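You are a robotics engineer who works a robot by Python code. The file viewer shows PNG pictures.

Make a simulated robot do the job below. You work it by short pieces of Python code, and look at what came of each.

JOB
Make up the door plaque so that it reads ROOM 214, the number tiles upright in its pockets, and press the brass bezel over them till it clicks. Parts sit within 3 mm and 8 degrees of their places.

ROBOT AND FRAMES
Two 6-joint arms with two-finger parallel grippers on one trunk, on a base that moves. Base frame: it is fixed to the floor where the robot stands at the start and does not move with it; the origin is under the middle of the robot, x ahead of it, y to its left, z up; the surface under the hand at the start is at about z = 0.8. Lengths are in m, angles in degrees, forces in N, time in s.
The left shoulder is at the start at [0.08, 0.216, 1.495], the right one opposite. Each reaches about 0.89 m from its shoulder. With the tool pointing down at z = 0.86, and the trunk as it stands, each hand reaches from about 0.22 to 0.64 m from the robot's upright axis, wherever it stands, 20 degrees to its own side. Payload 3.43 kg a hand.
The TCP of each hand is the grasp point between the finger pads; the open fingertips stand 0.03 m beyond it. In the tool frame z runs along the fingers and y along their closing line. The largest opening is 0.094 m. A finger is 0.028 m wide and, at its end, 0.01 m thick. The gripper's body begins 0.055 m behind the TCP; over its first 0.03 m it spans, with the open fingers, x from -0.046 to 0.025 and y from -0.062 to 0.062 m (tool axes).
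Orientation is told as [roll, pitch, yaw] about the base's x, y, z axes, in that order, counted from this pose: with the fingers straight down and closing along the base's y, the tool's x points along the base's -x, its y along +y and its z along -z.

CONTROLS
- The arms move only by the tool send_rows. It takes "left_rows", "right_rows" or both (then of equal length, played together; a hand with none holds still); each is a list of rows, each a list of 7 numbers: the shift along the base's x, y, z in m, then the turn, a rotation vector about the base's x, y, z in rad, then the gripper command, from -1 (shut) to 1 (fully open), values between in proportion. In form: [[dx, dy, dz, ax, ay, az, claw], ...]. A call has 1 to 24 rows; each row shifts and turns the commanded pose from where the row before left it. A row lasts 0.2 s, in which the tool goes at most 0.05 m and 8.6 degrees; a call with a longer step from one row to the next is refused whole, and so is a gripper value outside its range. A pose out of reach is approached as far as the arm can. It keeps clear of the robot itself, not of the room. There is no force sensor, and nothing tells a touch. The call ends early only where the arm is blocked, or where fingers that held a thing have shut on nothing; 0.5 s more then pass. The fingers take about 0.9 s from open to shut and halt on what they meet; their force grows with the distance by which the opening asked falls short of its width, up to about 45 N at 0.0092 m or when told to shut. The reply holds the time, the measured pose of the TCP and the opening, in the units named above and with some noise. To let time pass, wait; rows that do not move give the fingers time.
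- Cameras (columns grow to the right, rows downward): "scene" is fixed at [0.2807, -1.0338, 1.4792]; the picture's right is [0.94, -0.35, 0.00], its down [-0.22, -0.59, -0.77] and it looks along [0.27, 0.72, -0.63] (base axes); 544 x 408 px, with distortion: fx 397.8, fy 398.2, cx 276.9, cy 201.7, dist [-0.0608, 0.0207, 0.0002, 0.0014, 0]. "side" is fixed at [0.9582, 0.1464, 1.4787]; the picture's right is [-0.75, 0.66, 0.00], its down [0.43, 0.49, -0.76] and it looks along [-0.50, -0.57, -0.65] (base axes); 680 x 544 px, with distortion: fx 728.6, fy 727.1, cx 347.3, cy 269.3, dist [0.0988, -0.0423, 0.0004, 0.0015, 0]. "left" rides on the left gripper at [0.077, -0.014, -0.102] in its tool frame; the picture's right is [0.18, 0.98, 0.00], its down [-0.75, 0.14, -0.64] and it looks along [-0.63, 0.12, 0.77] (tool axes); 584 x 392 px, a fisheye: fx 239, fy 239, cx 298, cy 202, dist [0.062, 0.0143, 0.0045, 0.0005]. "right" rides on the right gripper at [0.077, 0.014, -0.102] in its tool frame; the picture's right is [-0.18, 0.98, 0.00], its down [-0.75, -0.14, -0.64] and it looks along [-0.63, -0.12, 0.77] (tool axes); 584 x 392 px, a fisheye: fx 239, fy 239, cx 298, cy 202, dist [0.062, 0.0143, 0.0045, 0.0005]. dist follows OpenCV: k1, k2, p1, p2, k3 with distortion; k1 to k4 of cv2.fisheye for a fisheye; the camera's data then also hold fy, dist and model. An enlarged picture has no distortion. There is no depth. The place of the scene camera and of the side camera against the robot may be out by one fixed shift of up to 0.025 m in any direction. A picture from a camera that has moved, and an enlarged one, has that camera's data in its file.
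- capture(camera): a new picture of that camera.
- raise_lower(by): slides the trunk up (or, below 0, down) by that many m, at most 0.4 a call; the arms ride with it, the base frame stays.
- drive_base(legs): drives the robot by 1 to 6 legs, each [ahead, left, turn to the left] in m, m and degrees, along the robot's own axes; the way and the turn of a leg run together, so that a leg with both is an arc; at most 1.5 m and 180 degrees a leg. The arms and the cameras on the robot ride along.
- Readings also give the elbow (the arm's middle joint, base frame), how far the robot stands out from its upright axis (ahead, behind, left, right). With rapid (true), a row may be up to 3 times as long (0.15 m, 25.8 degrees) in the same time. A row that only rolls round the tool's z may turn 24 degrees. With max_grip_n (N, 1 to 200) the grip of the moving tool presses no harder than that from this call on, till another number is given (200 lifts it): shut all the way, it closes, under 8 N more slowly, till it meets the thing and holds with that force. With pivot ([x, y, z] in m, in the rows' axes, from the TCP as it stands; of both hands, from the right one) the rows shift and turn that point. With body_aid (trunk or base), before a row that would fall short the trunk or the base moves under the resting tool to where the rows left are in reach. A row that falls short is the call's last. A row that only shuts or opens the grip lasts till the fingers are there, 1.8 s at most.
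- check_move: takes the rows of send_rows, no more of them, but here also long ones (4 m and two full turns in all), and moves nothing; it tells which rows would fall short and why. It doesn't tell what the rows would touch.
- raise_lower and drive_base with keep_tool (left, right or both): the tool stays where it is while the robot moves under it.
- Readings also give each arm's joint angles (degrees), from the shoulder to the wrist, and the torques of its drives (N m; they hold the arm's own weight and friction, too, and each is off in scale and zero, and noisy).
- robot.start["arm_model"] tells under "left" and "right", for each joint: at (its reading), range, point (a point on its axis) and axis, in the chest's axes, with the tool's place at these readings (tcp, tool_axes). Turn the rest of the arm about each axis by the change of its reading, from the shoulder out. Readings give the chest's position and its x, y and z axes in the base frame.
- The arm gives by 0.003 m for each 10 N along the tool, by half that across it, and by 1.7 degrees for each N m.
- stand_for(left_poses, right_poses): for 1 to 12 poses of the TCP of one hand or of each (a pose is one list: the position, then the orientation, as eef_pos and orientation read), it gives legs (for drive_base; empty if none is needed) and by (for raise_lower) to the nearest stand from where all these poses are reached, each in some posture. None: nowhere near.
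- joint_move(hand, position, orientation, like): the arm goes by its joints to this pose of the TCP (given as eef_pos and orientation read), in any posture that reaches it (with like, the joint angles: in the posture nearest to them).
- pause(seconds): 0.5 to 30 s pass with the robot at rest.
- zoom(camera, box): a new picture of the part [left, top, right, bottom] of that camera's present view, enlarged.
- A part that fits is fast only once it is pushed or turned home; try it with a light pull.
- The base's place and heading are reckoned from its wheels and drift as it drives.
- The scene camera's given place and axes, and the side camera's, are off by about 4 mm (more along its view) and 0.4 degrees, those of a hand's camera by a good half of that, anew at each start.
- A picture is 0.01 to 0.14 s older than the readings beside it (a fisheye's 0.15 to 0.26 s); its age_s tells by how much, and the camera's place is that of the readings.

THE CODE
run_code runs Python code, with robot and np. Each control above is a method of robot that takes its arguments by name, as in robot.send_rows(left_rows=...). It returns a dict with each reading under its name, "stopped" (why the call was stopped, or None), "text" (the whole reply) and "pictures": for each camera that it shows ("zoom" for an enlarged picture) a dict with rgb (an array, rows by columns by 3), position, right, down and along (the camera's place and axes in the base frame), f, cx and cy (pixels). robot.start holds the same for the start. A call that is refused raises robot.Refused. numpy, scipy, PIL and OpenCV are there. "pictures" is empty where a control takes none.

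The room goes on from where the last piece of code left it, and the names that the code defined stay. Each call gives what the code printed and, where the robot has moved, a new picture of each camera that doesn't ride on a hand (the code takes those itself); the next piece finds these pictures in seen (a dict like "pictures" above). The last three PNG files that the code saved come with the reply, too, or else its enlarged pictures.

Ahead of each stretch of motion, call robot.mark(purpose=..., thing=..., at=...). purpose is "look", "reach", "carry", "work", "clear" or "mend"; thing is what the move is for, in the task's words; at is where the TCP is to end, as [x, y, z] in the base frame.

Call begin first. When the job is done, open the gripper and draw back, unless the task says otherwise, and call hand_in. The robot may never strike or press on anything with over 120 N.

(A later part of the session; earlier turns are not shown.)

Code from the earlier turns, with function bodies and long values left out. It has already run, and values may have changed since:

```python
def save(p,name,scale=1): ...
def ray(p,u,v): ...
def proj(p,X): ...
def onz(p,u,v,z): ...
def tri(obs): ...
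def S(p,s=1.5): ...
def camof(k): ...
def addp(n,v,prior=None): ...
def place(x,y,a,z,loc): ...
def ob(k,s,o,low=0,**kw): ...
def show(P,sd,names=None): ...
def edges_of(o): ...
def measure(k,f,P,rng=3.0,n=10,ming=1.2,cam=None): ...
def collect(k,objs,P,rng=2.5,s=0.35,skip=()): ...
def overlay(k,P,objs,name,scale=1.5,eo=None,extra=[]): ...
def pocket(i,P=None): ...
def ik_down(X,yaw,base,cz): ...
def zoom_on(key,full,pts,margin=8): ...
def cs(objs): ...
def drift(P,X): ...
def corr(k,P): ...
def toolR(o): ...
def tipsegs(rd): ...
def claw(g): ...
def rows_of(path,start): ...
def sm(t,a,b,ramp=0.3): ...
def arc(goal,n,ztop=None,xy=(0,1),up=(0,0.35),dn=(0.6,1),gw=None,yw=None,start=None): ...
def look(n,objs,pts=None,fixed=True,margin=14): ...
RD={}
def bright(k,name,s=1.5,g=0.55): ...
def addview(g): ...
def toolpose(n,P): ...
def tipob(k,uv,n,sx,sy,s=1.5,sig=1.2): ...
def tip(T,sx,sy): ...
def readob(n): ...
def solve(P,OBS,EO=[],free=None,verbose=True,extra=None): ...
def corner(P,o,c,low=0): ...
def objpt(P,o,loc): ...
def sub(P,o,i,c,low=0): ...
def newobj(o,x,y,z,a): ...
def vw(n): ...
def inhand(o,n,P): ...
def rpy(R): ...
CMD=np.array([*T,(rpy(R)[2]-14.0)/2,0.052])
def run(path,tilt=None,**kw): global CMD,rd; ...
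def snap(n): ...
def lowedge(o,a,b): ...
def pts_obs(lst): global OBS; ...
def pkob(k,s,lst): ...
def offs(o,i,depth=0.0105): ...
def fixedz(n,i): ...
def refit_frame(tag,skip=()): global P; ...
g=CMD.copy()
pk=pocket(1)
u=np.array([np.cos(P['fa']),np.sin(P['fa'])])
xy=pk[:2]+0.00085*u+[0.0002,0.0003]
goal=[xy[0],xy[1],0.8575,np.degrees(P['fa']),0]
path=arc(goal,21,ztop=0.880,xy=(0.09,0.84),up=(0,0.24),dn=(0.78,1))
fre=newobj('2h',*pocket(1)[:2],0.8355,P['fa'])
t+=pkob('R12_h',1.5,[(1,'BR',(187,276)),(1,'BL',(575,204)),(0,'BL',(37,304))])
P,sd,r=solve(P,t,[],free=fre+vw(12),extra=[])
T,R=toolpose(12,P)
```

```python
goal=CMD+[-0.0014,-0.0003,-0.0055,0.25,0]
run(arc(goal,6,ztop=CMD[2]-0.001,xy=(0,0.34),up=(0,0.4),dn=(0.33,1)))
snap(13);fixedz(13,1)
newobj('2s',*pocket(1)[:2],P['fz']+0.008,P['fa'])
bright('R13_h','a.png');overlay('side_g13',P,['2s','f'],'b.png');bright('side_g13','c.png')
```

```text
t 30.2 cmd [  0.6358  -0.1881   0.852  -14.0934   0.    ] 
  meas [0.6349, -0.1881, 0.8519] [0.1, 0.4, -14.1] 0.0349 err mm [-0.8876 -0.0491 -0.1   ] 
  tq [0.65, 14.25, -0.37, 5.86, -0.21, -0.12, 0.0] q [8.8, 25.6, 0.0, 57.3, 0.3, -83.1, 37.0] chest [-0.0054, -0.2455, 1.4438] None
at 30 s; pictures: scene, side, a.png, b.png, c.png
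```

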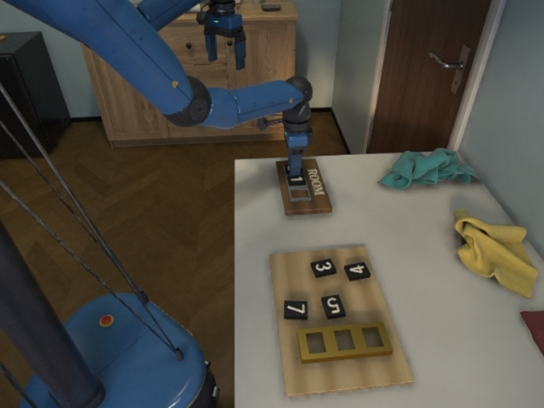

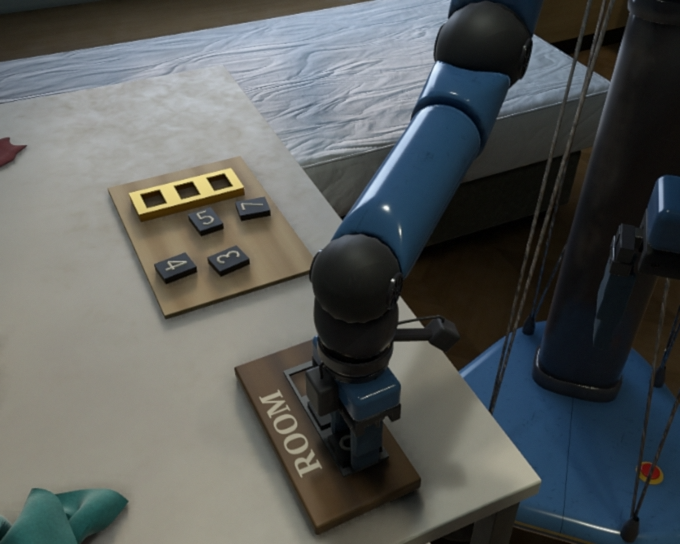

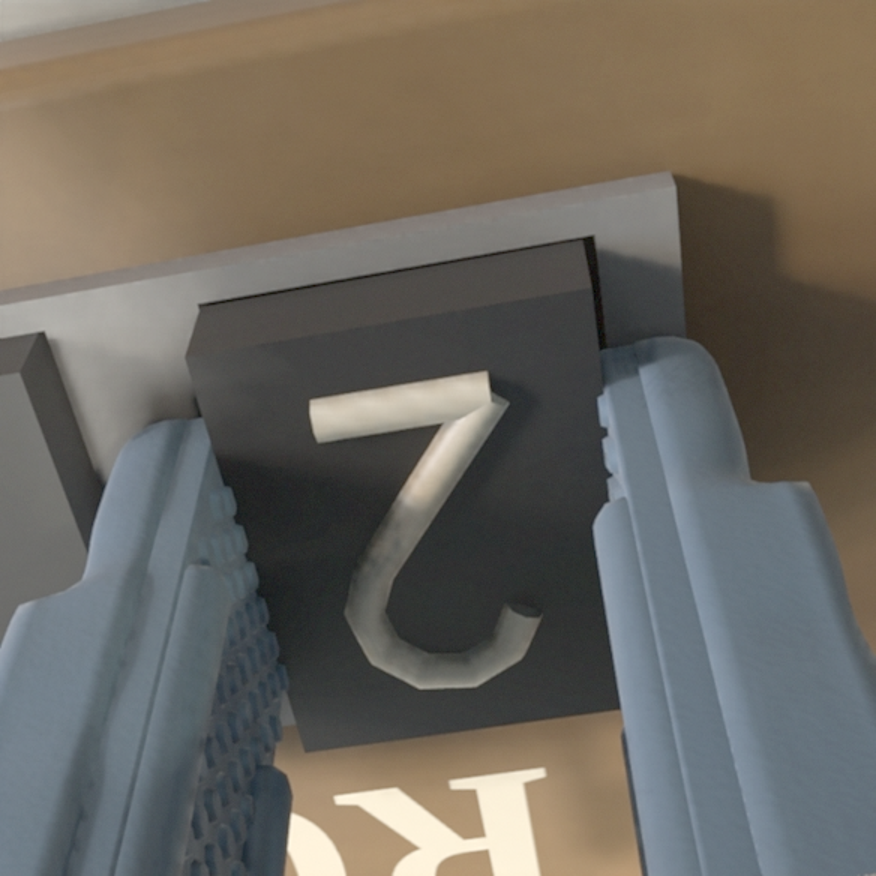

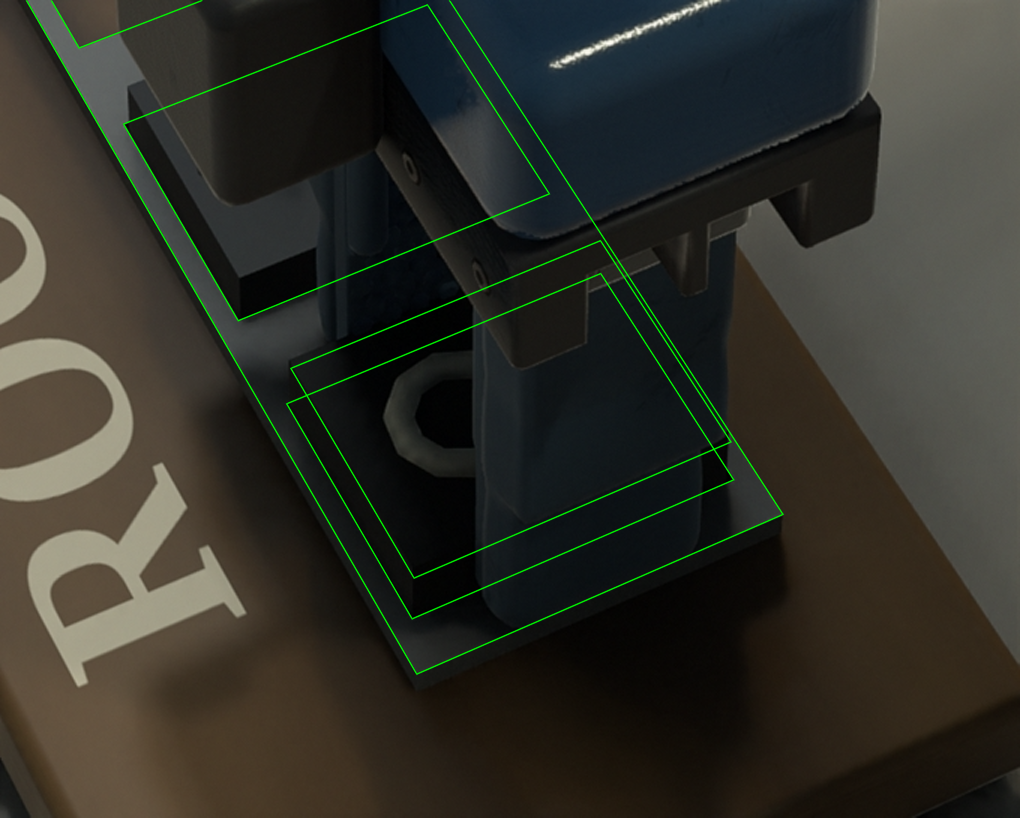

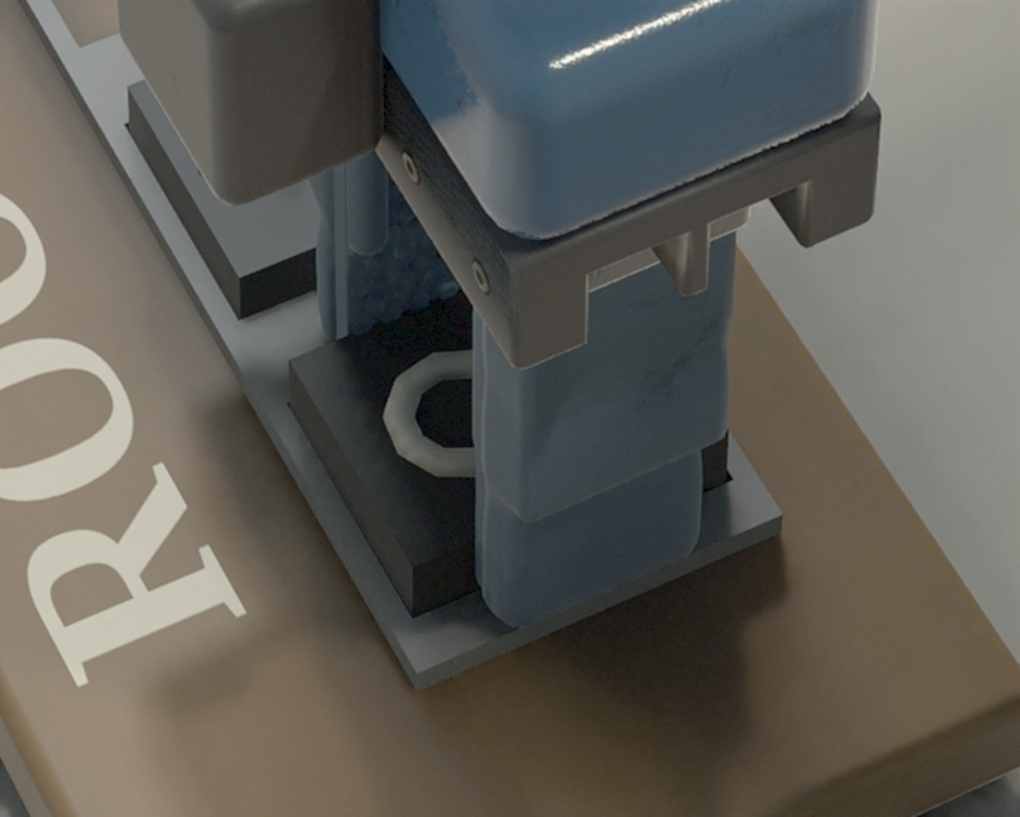

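```python
robot.mark(purpose='clear',thing='number tile 2',at=[float(CMD[0]),float(CMD[1]),0.885])
g=CMD.copy();g[4]=0.0425
run([g]);assert rd['right_finger_gap']>0.040
goal=np.array([P['4x'],P['4y']+0.0003,P['tz']+0.0218,np.degrees(P['4a'])-270,0.057])
path=arc(goal,17,ztop=0.893,xy=(0.12,0.82),up=(0,0.3),dn=(0.68,1),gw=(0.2,0.3))
print(np.abs(np.diff(path,axis=0)).max(0),robot.check_move(right_rows=rows_of(path,CMD))['text'])
robot.mark(purpose='reach',thing='number tile 4',at=[float(v) for v in goal[:3]])
run(path)
e=refit_frame('14',skip=['f0','f1'])
newobj('2s',*pocket(1)[:2],P['fz']+0.008,P['fa']);newobj('1s',*pocket(0)[:2],P['fz']+0.008,P['fa'])
look(14,'4');overlay('side_f14',P,['1s','2s'],'c.png',eo=e);bright('R14_a','a.png')
```

```text
t 31.0 cmd [  0.6358  -0.1881   0.852  -14.0934   0.0425] 
  meas [0.6352, -0.1884, 0.8516] [0.1, 0.4, -14.1] 0.043 err mm [-0.5876 -0.3491 -0.4   ] 
  tq [0.0, 14.53, -0.41, 6.2, 0.03, -0.03, -0.02] q [8.8, 25.7, 0.0, 57.1, 0.3, -82.9, 37.0] chest [-0.0055, -0.2459, 1.4438] None
[0.0015 0.0458 0.0169 8.2307 0.009 ] every row is in reach
t 34.8 cmd [  0.6236  -0.5692   0.8402 -97.347    0.057 ] 
  meas [0.6248, -0.5704, 0.8411] [-0.2, -0.1, -97.5] 0.0567 err mm [ 1.1527 -1.1683  0.8953] 
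  tq [0.02, 13.4, -0.3, 6.3, 0.06, -0.1, -0.02] q [54.2, 22.9, 0.0, 59.4, -0.1, -82.5, 75.2] chest [-0.0055, -0.2459, 1.4438] None
rms 1.6899885180550913 19
rms 0.10931885693857603 17
fx 623.3±0.0; fy -238.2±0.0; fa -14.35±0.04
moved 0.0036441714000856607 -0.004350020301580049 -0.003713692877650952
at 35 s; pictures: scene, side, b.png, c.png, a.png
```

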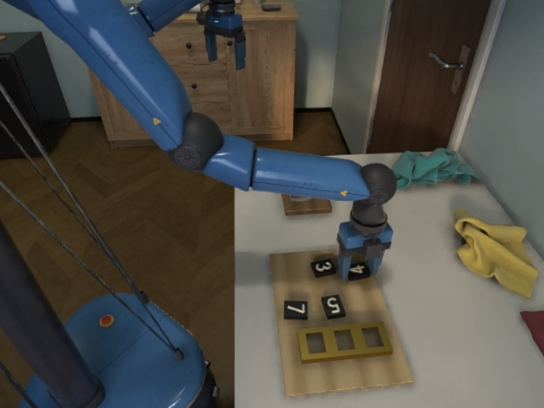

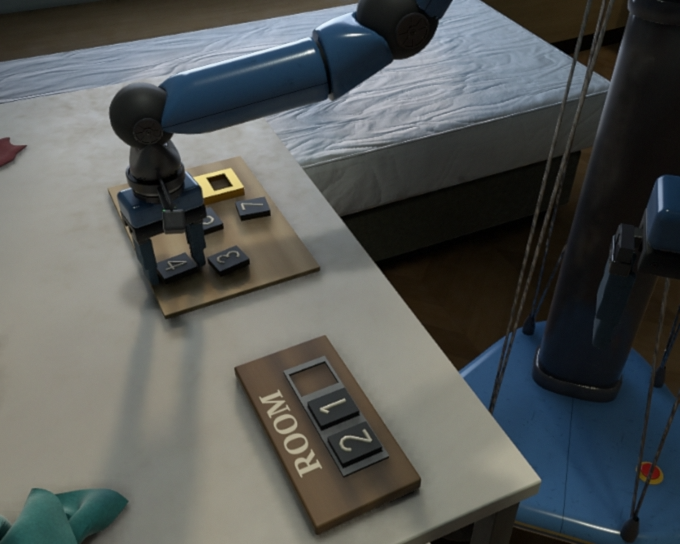

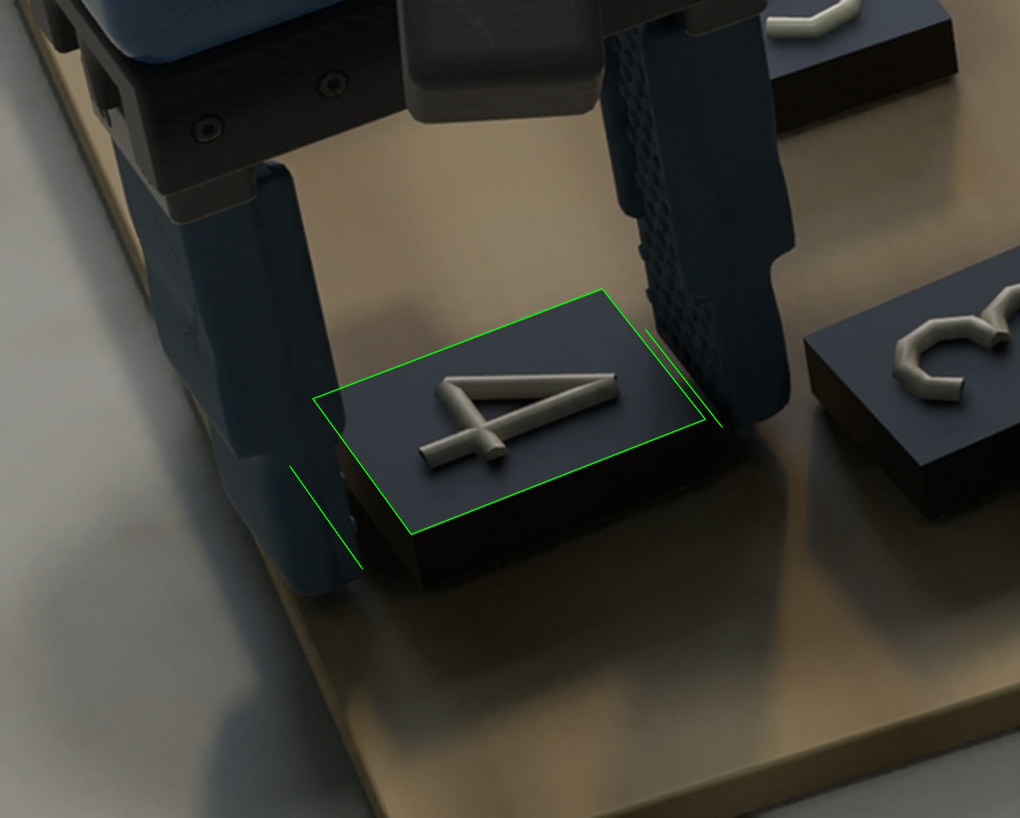

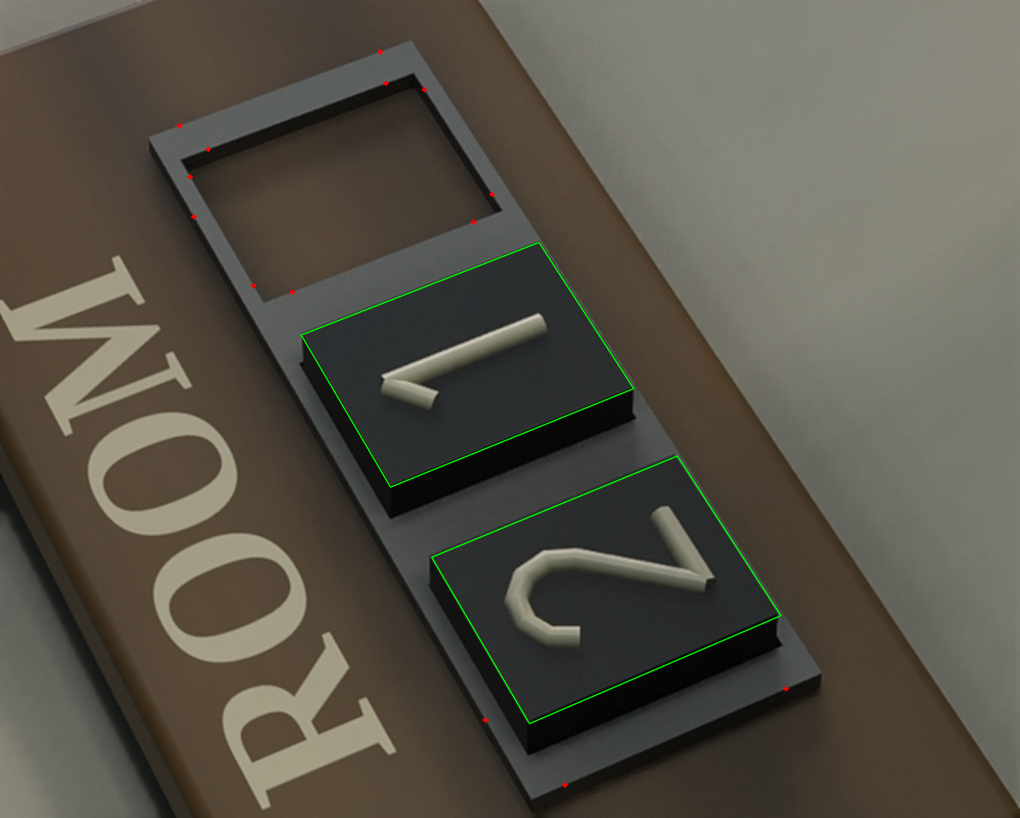

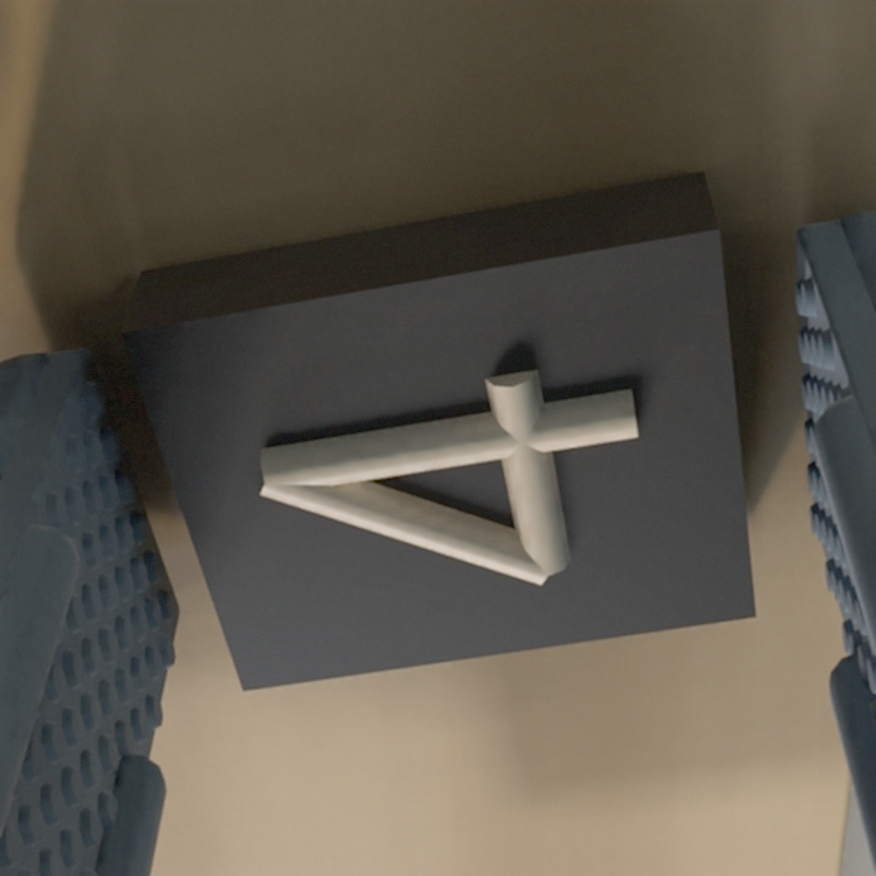

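```python
t=pts_obs([('R14_a',1.5,'4',0,dict(TR=(122,334),BR=(719,230),BL=(756,616),TL=(244,690))),('R14_a',1.5,'4',1,dict(TR=(140,272),BR=(704,172)))])
P,sd,r=solve(P,t,[],free=vw(14),extra=[]);inhand('4',14,P);T,R=toolpose(14,P);print(T,rpy(R),(T-CMD[:3])*1000)
c=R.T@(objpt(P,'4',[0,0,0])-T)
g=CMD.copy();g[4]=0
if abs(c[2]-0.022)>0.0005:
    g[2]-=c[2]-0.022;rows=[g,g]
else: rows=[g]
run(rows,max_grip_n=32)
assert 0.041<rd['right_finger_gap']<0.048
pk=pocket(-1);yaw=np.degrees(P['fa'])+90
xy=pk[:2]-(toolR([0,0,yaw])@[c[0],0,0])[:2]
n=24;s=CMD.copy();goal=np.array([xy[0],xy[1],0.8575,yaw,0])
lift=np.array([s+[0,0,dz,0,0] for dz in (0.004,0.013,0.022)])
path=arc(goal,n,ztop=0.878,xy=(0,0.88),up=(-0.08,0.15),dn=(0.78,1),start=lift[-1])
w=np.array([5.]+[8.45]*19+[5.5,2,0,0]);path[:,3]=s[3]+(yaw-s[3])*np.cumsum(w)/w.sum()
print(np.abs(np.diff(path,axis=0)).max(0))
robot.mark(purpose='carry',thing='number tile 4',at=[float(xy[0]),float(xy[1]),0.852])
run(lift)
print(robot.check_move(right_rows=rows_of(path,CMD))['text'])
run(path)
snap(15);fixedz(15,-1)
bright('R15_h','a.png');bright('side_g15','b.png');bright('scene_g15','c.png',2)
```

```text
rms 0.6538859671646778 18
4 top centre in tool mm [ 0.5009 -0.4122 21.8887] yaw rel -89.76 tilt [-0.1811 -0.1606]
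[ 0.6241 -0.57    0.8403] [ -0.1606  -0.1811 -97.5906] [ 0.4124 -0.7905  0.0889]
t 36.0 cmd [  0.6236  -0.5692   0.8402 -97.347    0.    ] 
  meas [0.6248, -0.5701, 0.8407] [-0.2, -0.1, -97.4] 0.045 err mm [ 1.1527 -0.8683  0.4953] 
  tq [0.05, 13.63, -0.39, 6.14, 0.02, 0.01, 0.01] q [54.1, 22.9, 0.0, 59.4, -0.1, -82.5, 75.2] chest [-0.0052, -0.2459, 1.4438] None
[0.0009 0.019  0.0068 8.4476 0.    ]
t 37.0 cmd [  0.6236  -0.5692   0.8622 -97.347    0.    ] 
  meas [0.6235, -0.5689, 0.8625] [-0.2, -0.1, -97.4] 0.045 err mm [-0.1473  0.3317  0.2953] 
  tq [0.05, 14.21, -0.31, 6.12, 0.03, -0.06, 0.02] q [54.1, 21.8, 0.0, 65.1, -0.1, -87.1, 75.2] chest [-0.0055, -0.2458, 1.4438] None
every row is in reach
t 42.1 cmd [ 0.6105 -0.2881  0.8575 75.6529  0.    ] 
  meas [0.6109, -0.2886, 0.8592] [-0.2, 0.1, 75.5] 0.045 err mm [ 0.3648 -0.5256  1.7   ] 
  tq [0.4, 11.62, -0.33, 6.23, 0.03, -0.01, -0.02] q [19.2, 14.7, 0.0, 74.9, -0.1, -89.4, -62.9] chest [-0.0054, -0.2458, 1.4438] None
at 42 s; pictures: scene, side, a.png, b.png, c.png
```

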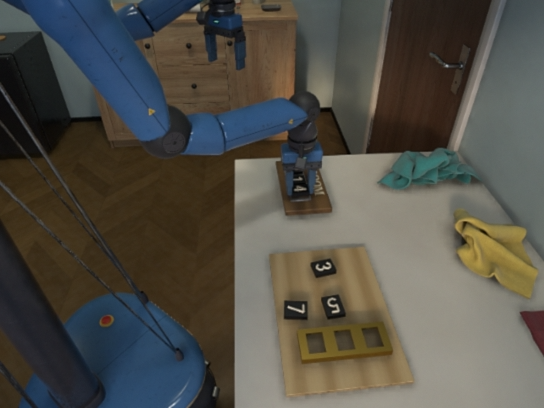

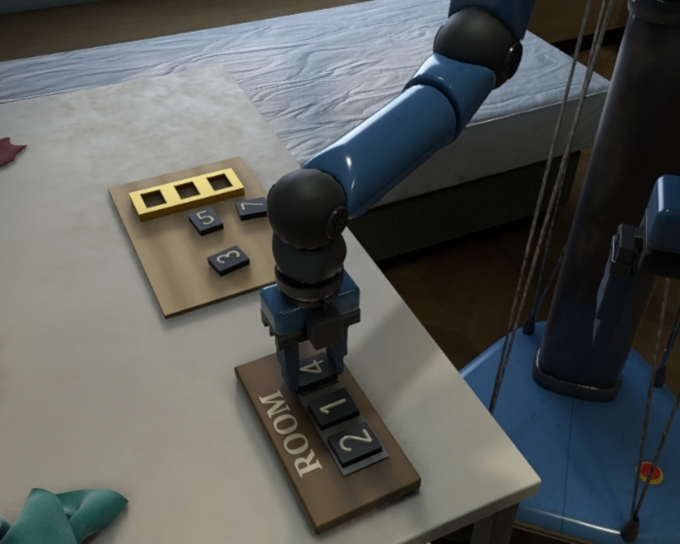

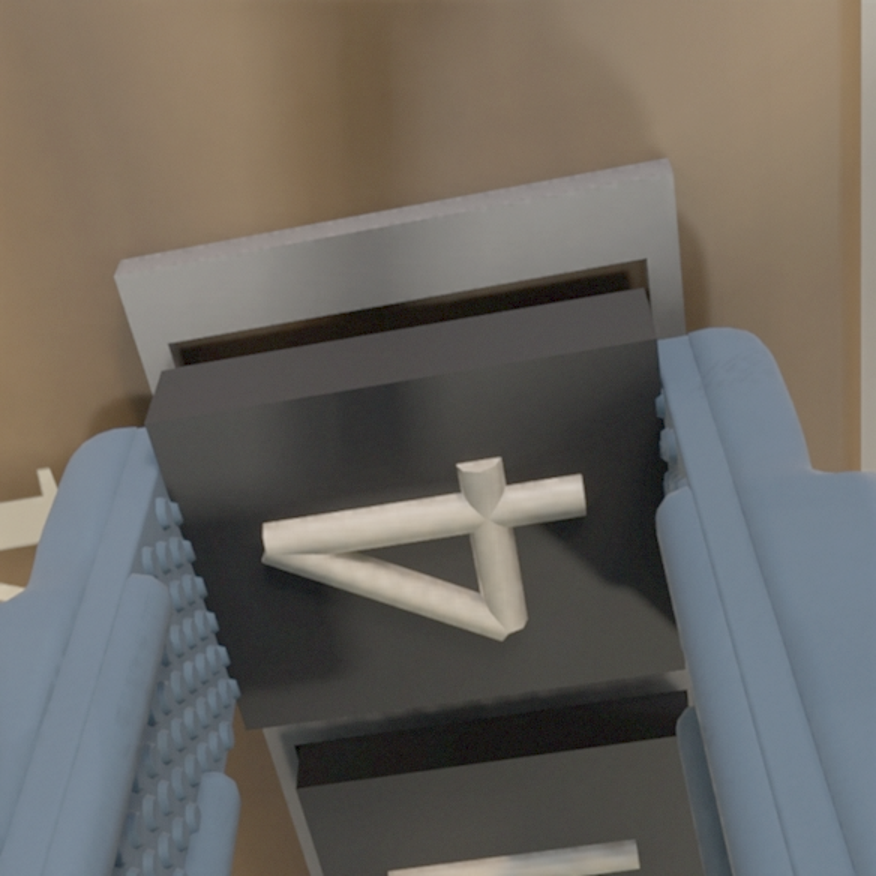

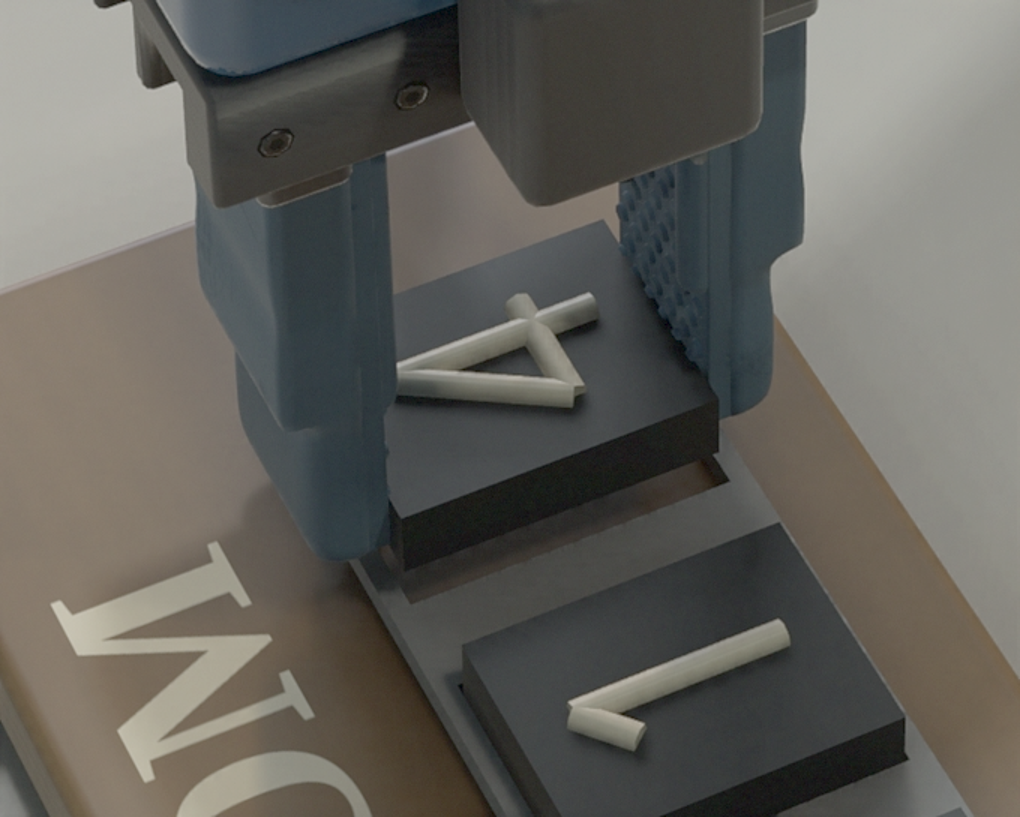

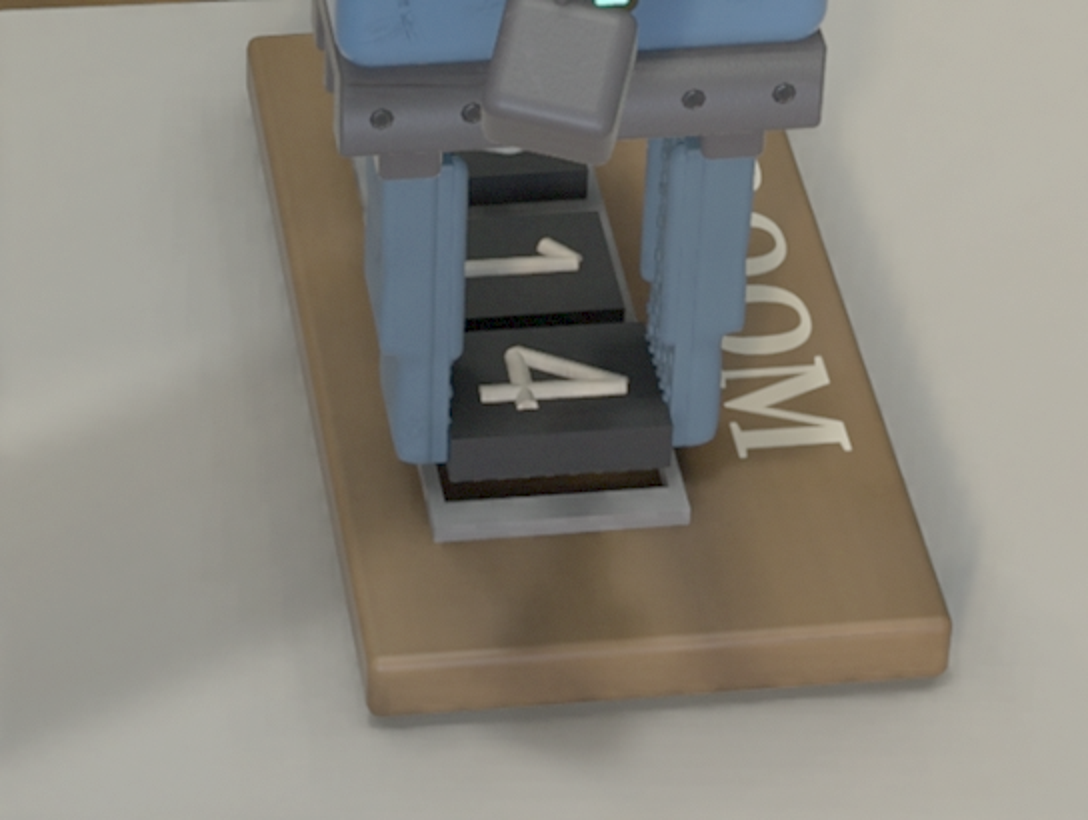

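```python
fre=newobj('4h',*pocket(-1)[:2],0.8355,P['fa'])
t=pts_obs([('R15_h',1.5,'4h',0,dict(TR=(145,425),BR=(658,339),TL=(247,730))),('R15_h',1.5,'4h',1,dict(TR=(161,372),BR=(645,288))),
 ('side_g15',1.5,'4h',0,dict(TL=(402,518),BL=(718,398),BR=(603,220))),('side_g15',1.5,'4h',1,dict(TL=(405,570),BL=(719,451))),
 ('R15_h',1.5,'f',0,dict(TR=(114,276)))])
t+=pkob('R15_h',1.5,[(-1,'TR',(168,344)),(-1,'BR',(646,258)),(0,'TR',(294,746))])
P,sd,r=solve(P,t,[],free=fre+vw(15),extra=[]);show(P,sd);print(r[:2*len(t)]);d=offs('4h',-1);inhand('4h',15,P)
T,R=toolpose(15,P);print(T,rpy(R),(T-CMD[:3])*1000)
overlay('R15_h',P,['f','4h'],'a.png');overlay('side_g15',P,['f','4h'],'b.png');overlay('scene_g15',P,['f','4h'],'c.png',2)
```

```text
rms 0.5179249821871739 40
4hx 610.8±0.1; 4hy -289.0±0.1; 4hz 837.0±0.1; 4ha -14.63±0.13; 4hr0 -0.04±0.41; 4hr1 0.03±0.25; R15#t0 0.2±0.2; R15#t1 0.6±0.3; R15#t2 -0.3±0.3; R15#r0 -0.05±0.09; R15#r1 0.04±0.09; R15#r2 -0.00±0.08
[-0.5572 -0.377   0.0925 -0.535  -0.284   0.8708 -0.2023 -0.3089 -0.209   0.2128 -0.1911  0.1368  1.1665  0.3373  0.5105 -1.2454 -0.206   0.6582
  0.6732  0.1951 -0.263   0.4315  0.2548  0.3001  0.9249  0.359   0.5755 -0.5853]
4h lower edge centre - pocket: world mm [ 0.4216 -0.454   6.1111] along up/left [ 0.52 -0.34] yaw -0.28
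4h top centre in tool mm [ 0.5107  0.031  20.8446] yaw rel -90.14 tilt [-0.1852 -0.1798]
[ 0.6109 -0.2886  0.8579] [-0.1469 -0.1469 75.5086] [ 0.3978 -0.4856  0.3614]
at 42 s; pictures: a.png, b.png, c.png
```

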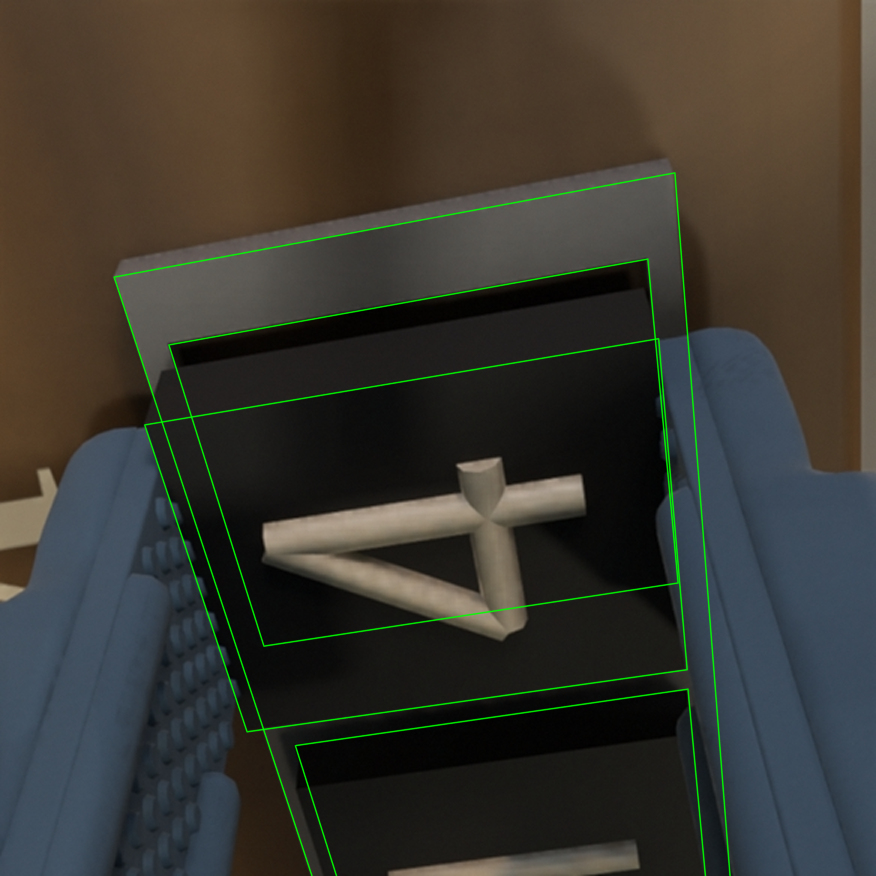

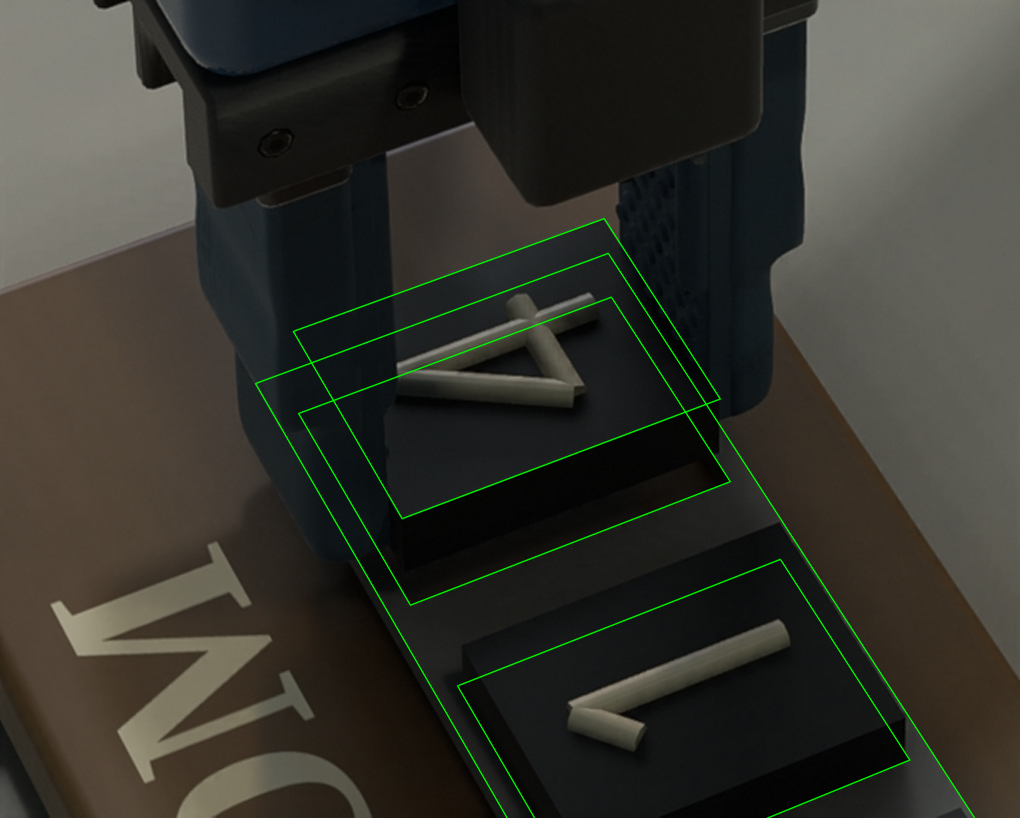

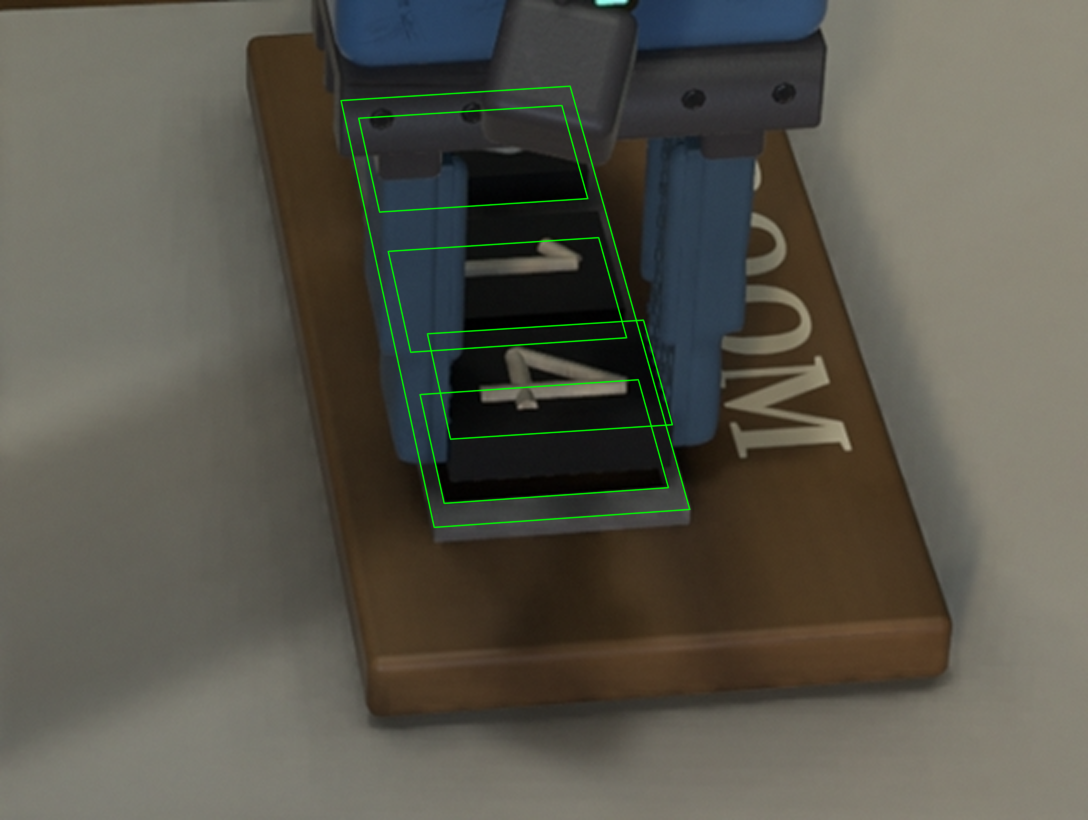

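```python
goal=CMD+[-0.0004,0.0004,-0.0068,0.2,0]
run(arc(goal,5,ztop=CMD[2]-0.002,xy=(0,0.4),up=(0,0.45),dn=(0.25,1)))
snap(16);fixedz(16,-1)
newobj('4s',*pocket(-1)[:2],P['fz']+0.008,P['fa'])
bright('R16_h','a.png');overlay('side_g16',P,['4s'],'b.png');bright('side_g16','c.png')
```

```text
t 43.3 cmd [ 0.6101 -0.2877  0.8507 75.8529  0.    ] 
  meas [0.6103, -0.2886, 0.8529] [-0.1, 0.0, 75.9] 0.045 err mm [ 0.1648 -0.9256  2.2   ] 
  tq [0.42, 11.96, -0.32, 5.82, 0.08, 0.14, -0.04] q [19.1, 14.8, 0.0, 73.5, -0.1, -88.3, -63.3] chest [-0.0055, -0.2458, 1.4438] None
at 43 s; pictures: scene, side, a.png, b.png, c.png
```

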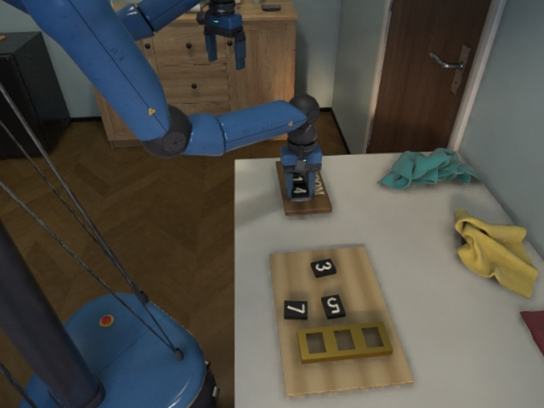

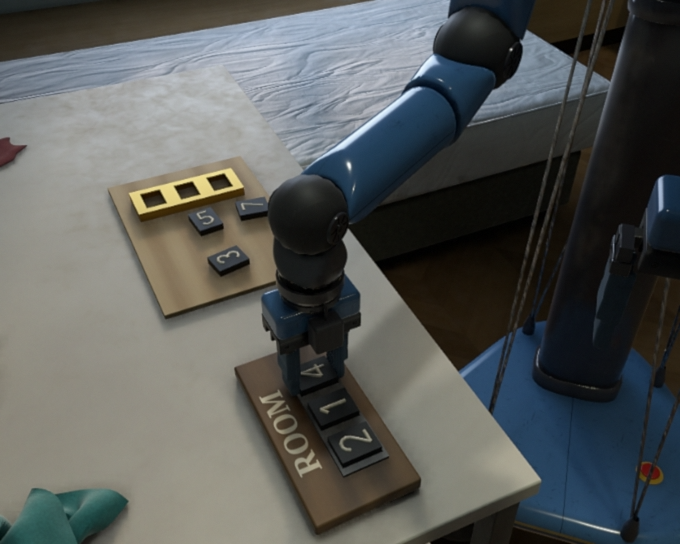

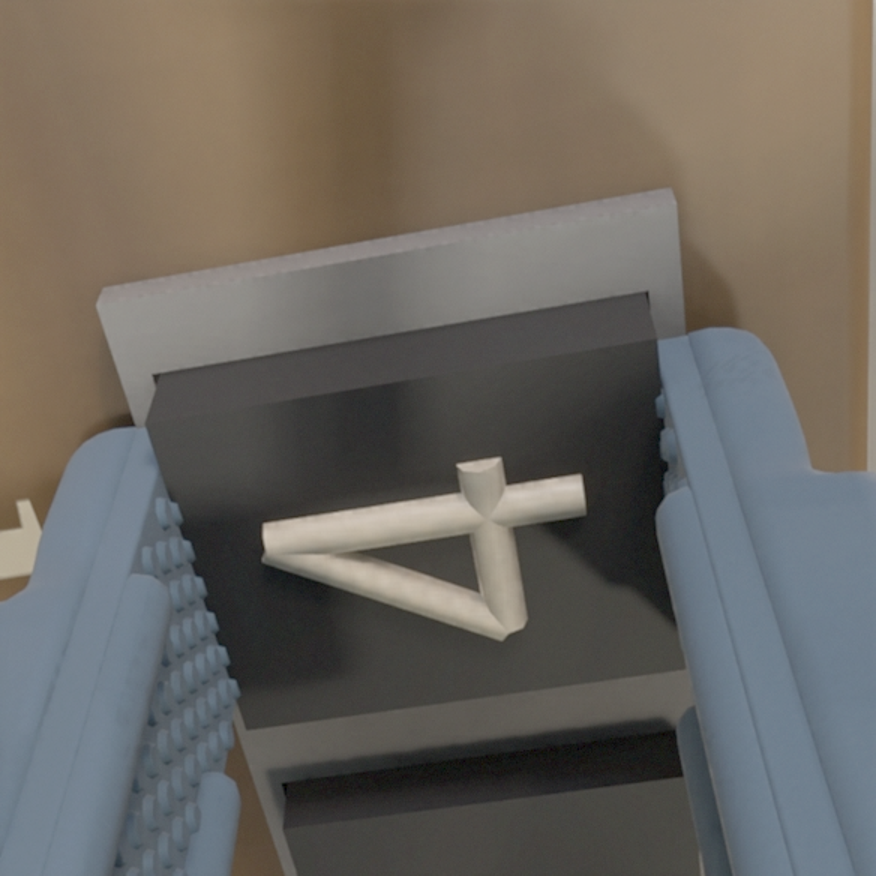

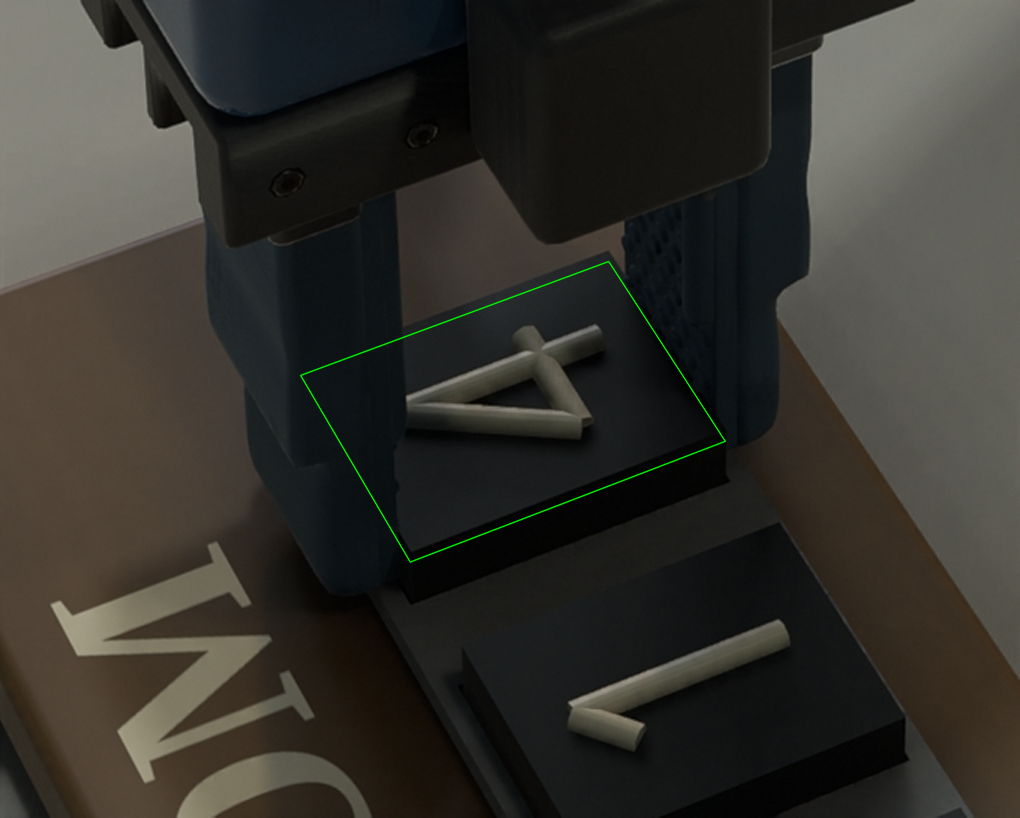

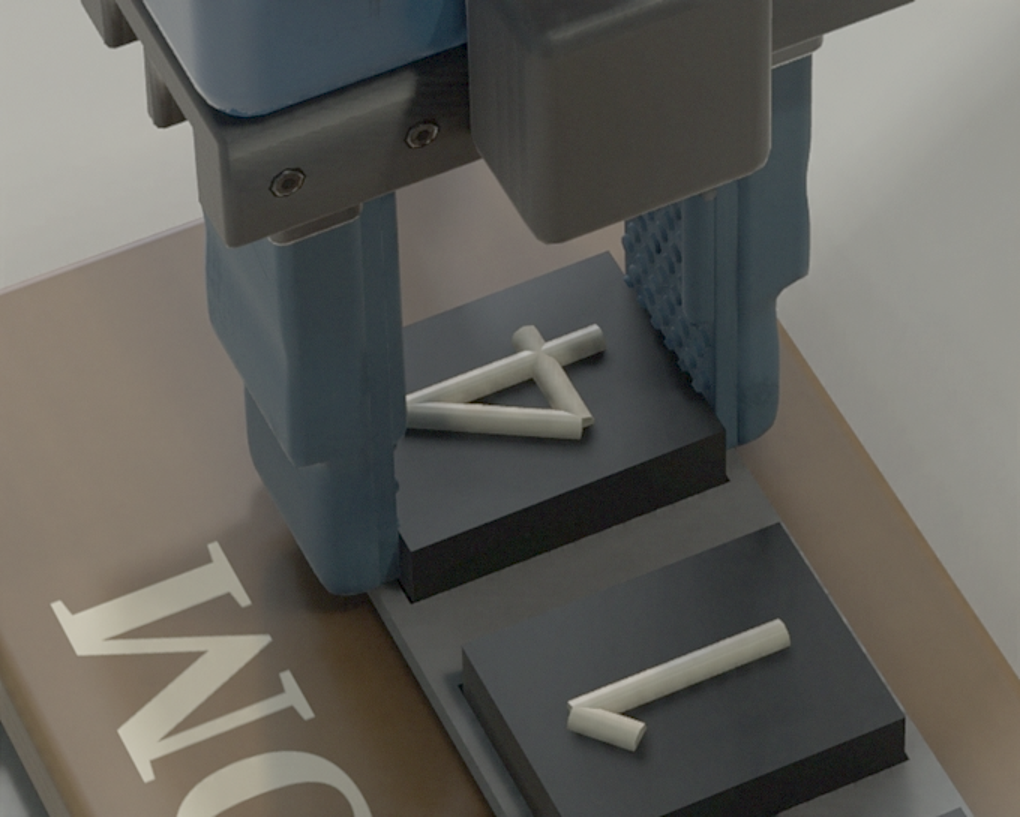

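```python
robot.mark(purpose='clear',thing='number tile 4',at=[float(CMD[0]),float(CMD[1]),0.885])
g=CMD.copy();g[4]=0.058
run([g]);assert rd['right_finger_gap']>0.052
goal=np.array([P['bx']-0.0002,P['by']+0.0007,P['bz']+0.020,np.degrees(P['ba'])-90,0.074])
path=arc(goal,19,ztop=0.893,xy=(0.1,0.84),up=(0,0.27),dn=(0.7,1),gw=(0.1,0.2))
print(np.abs(np.diff(path,axis=0)).max(0),robot.check_move(right_rows=rows_of(path,CMD))['text'])
robot.mark(purpose='reach',thing='brass bezel',at=[float(v) for v in goal[:3]])
run(path)
e=refit_frame('17',skip=['f0','f1','f-1','f:BR-BL'])
look(17,'b');overlay('side_f17',P,['1s','2s','4s'],'c.png',eo=e)
```

```text
t 44.1 cmd [ 0.6101 -0.2877  0.8507 75.8529  0.058 ] 
  meas [0.6107, -0.2885, 0.8525] [0.0, 0.0, 75.9] 0.0582 err mm [ 0.5648 -0.8256  1.8   ] 
  tq [-0.09, 11.35, -0.43, 6.37, -0.05, 0.0, 0.01] q [19.1, 14.9, 0.0, 73.4, -0.1, -88.2, -63.3] chest [-0.0052, -0.2458, 1.4438] None
[0.0094 0.0427 0.0155 7.5898 0.0089] every row is in reach
t 48.3 cmd [  0.5178  -0.7077   0.8413 -14.853    0.074 ] 
  meas [0.5188, -0.7082, 0.8426] [-0.1, 0.3, -14.8] 0.0741 err mm [ 1.0316 -0.4666  1.2627] 
  tq [0.27, 12.63, -0.3, 5.82, 0.02, 0.04, -0.04] q [75.0, 20.0, 0.0, 64.2, -0.2, -84.5, -28.4] chest [-0.0054, -0.246, 1.4438] None
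rms 3.815475252902061 9
rms 0.04616994677021128 7
fx 623.2±0.1; fy -238.2±0.1; fa -14.37±0.06
moved -0.04243256222558056 0.0022945760705939122 -0.023870477851604247
at 48 s; pictures: scene, side, a.png, b.png, c.png
```

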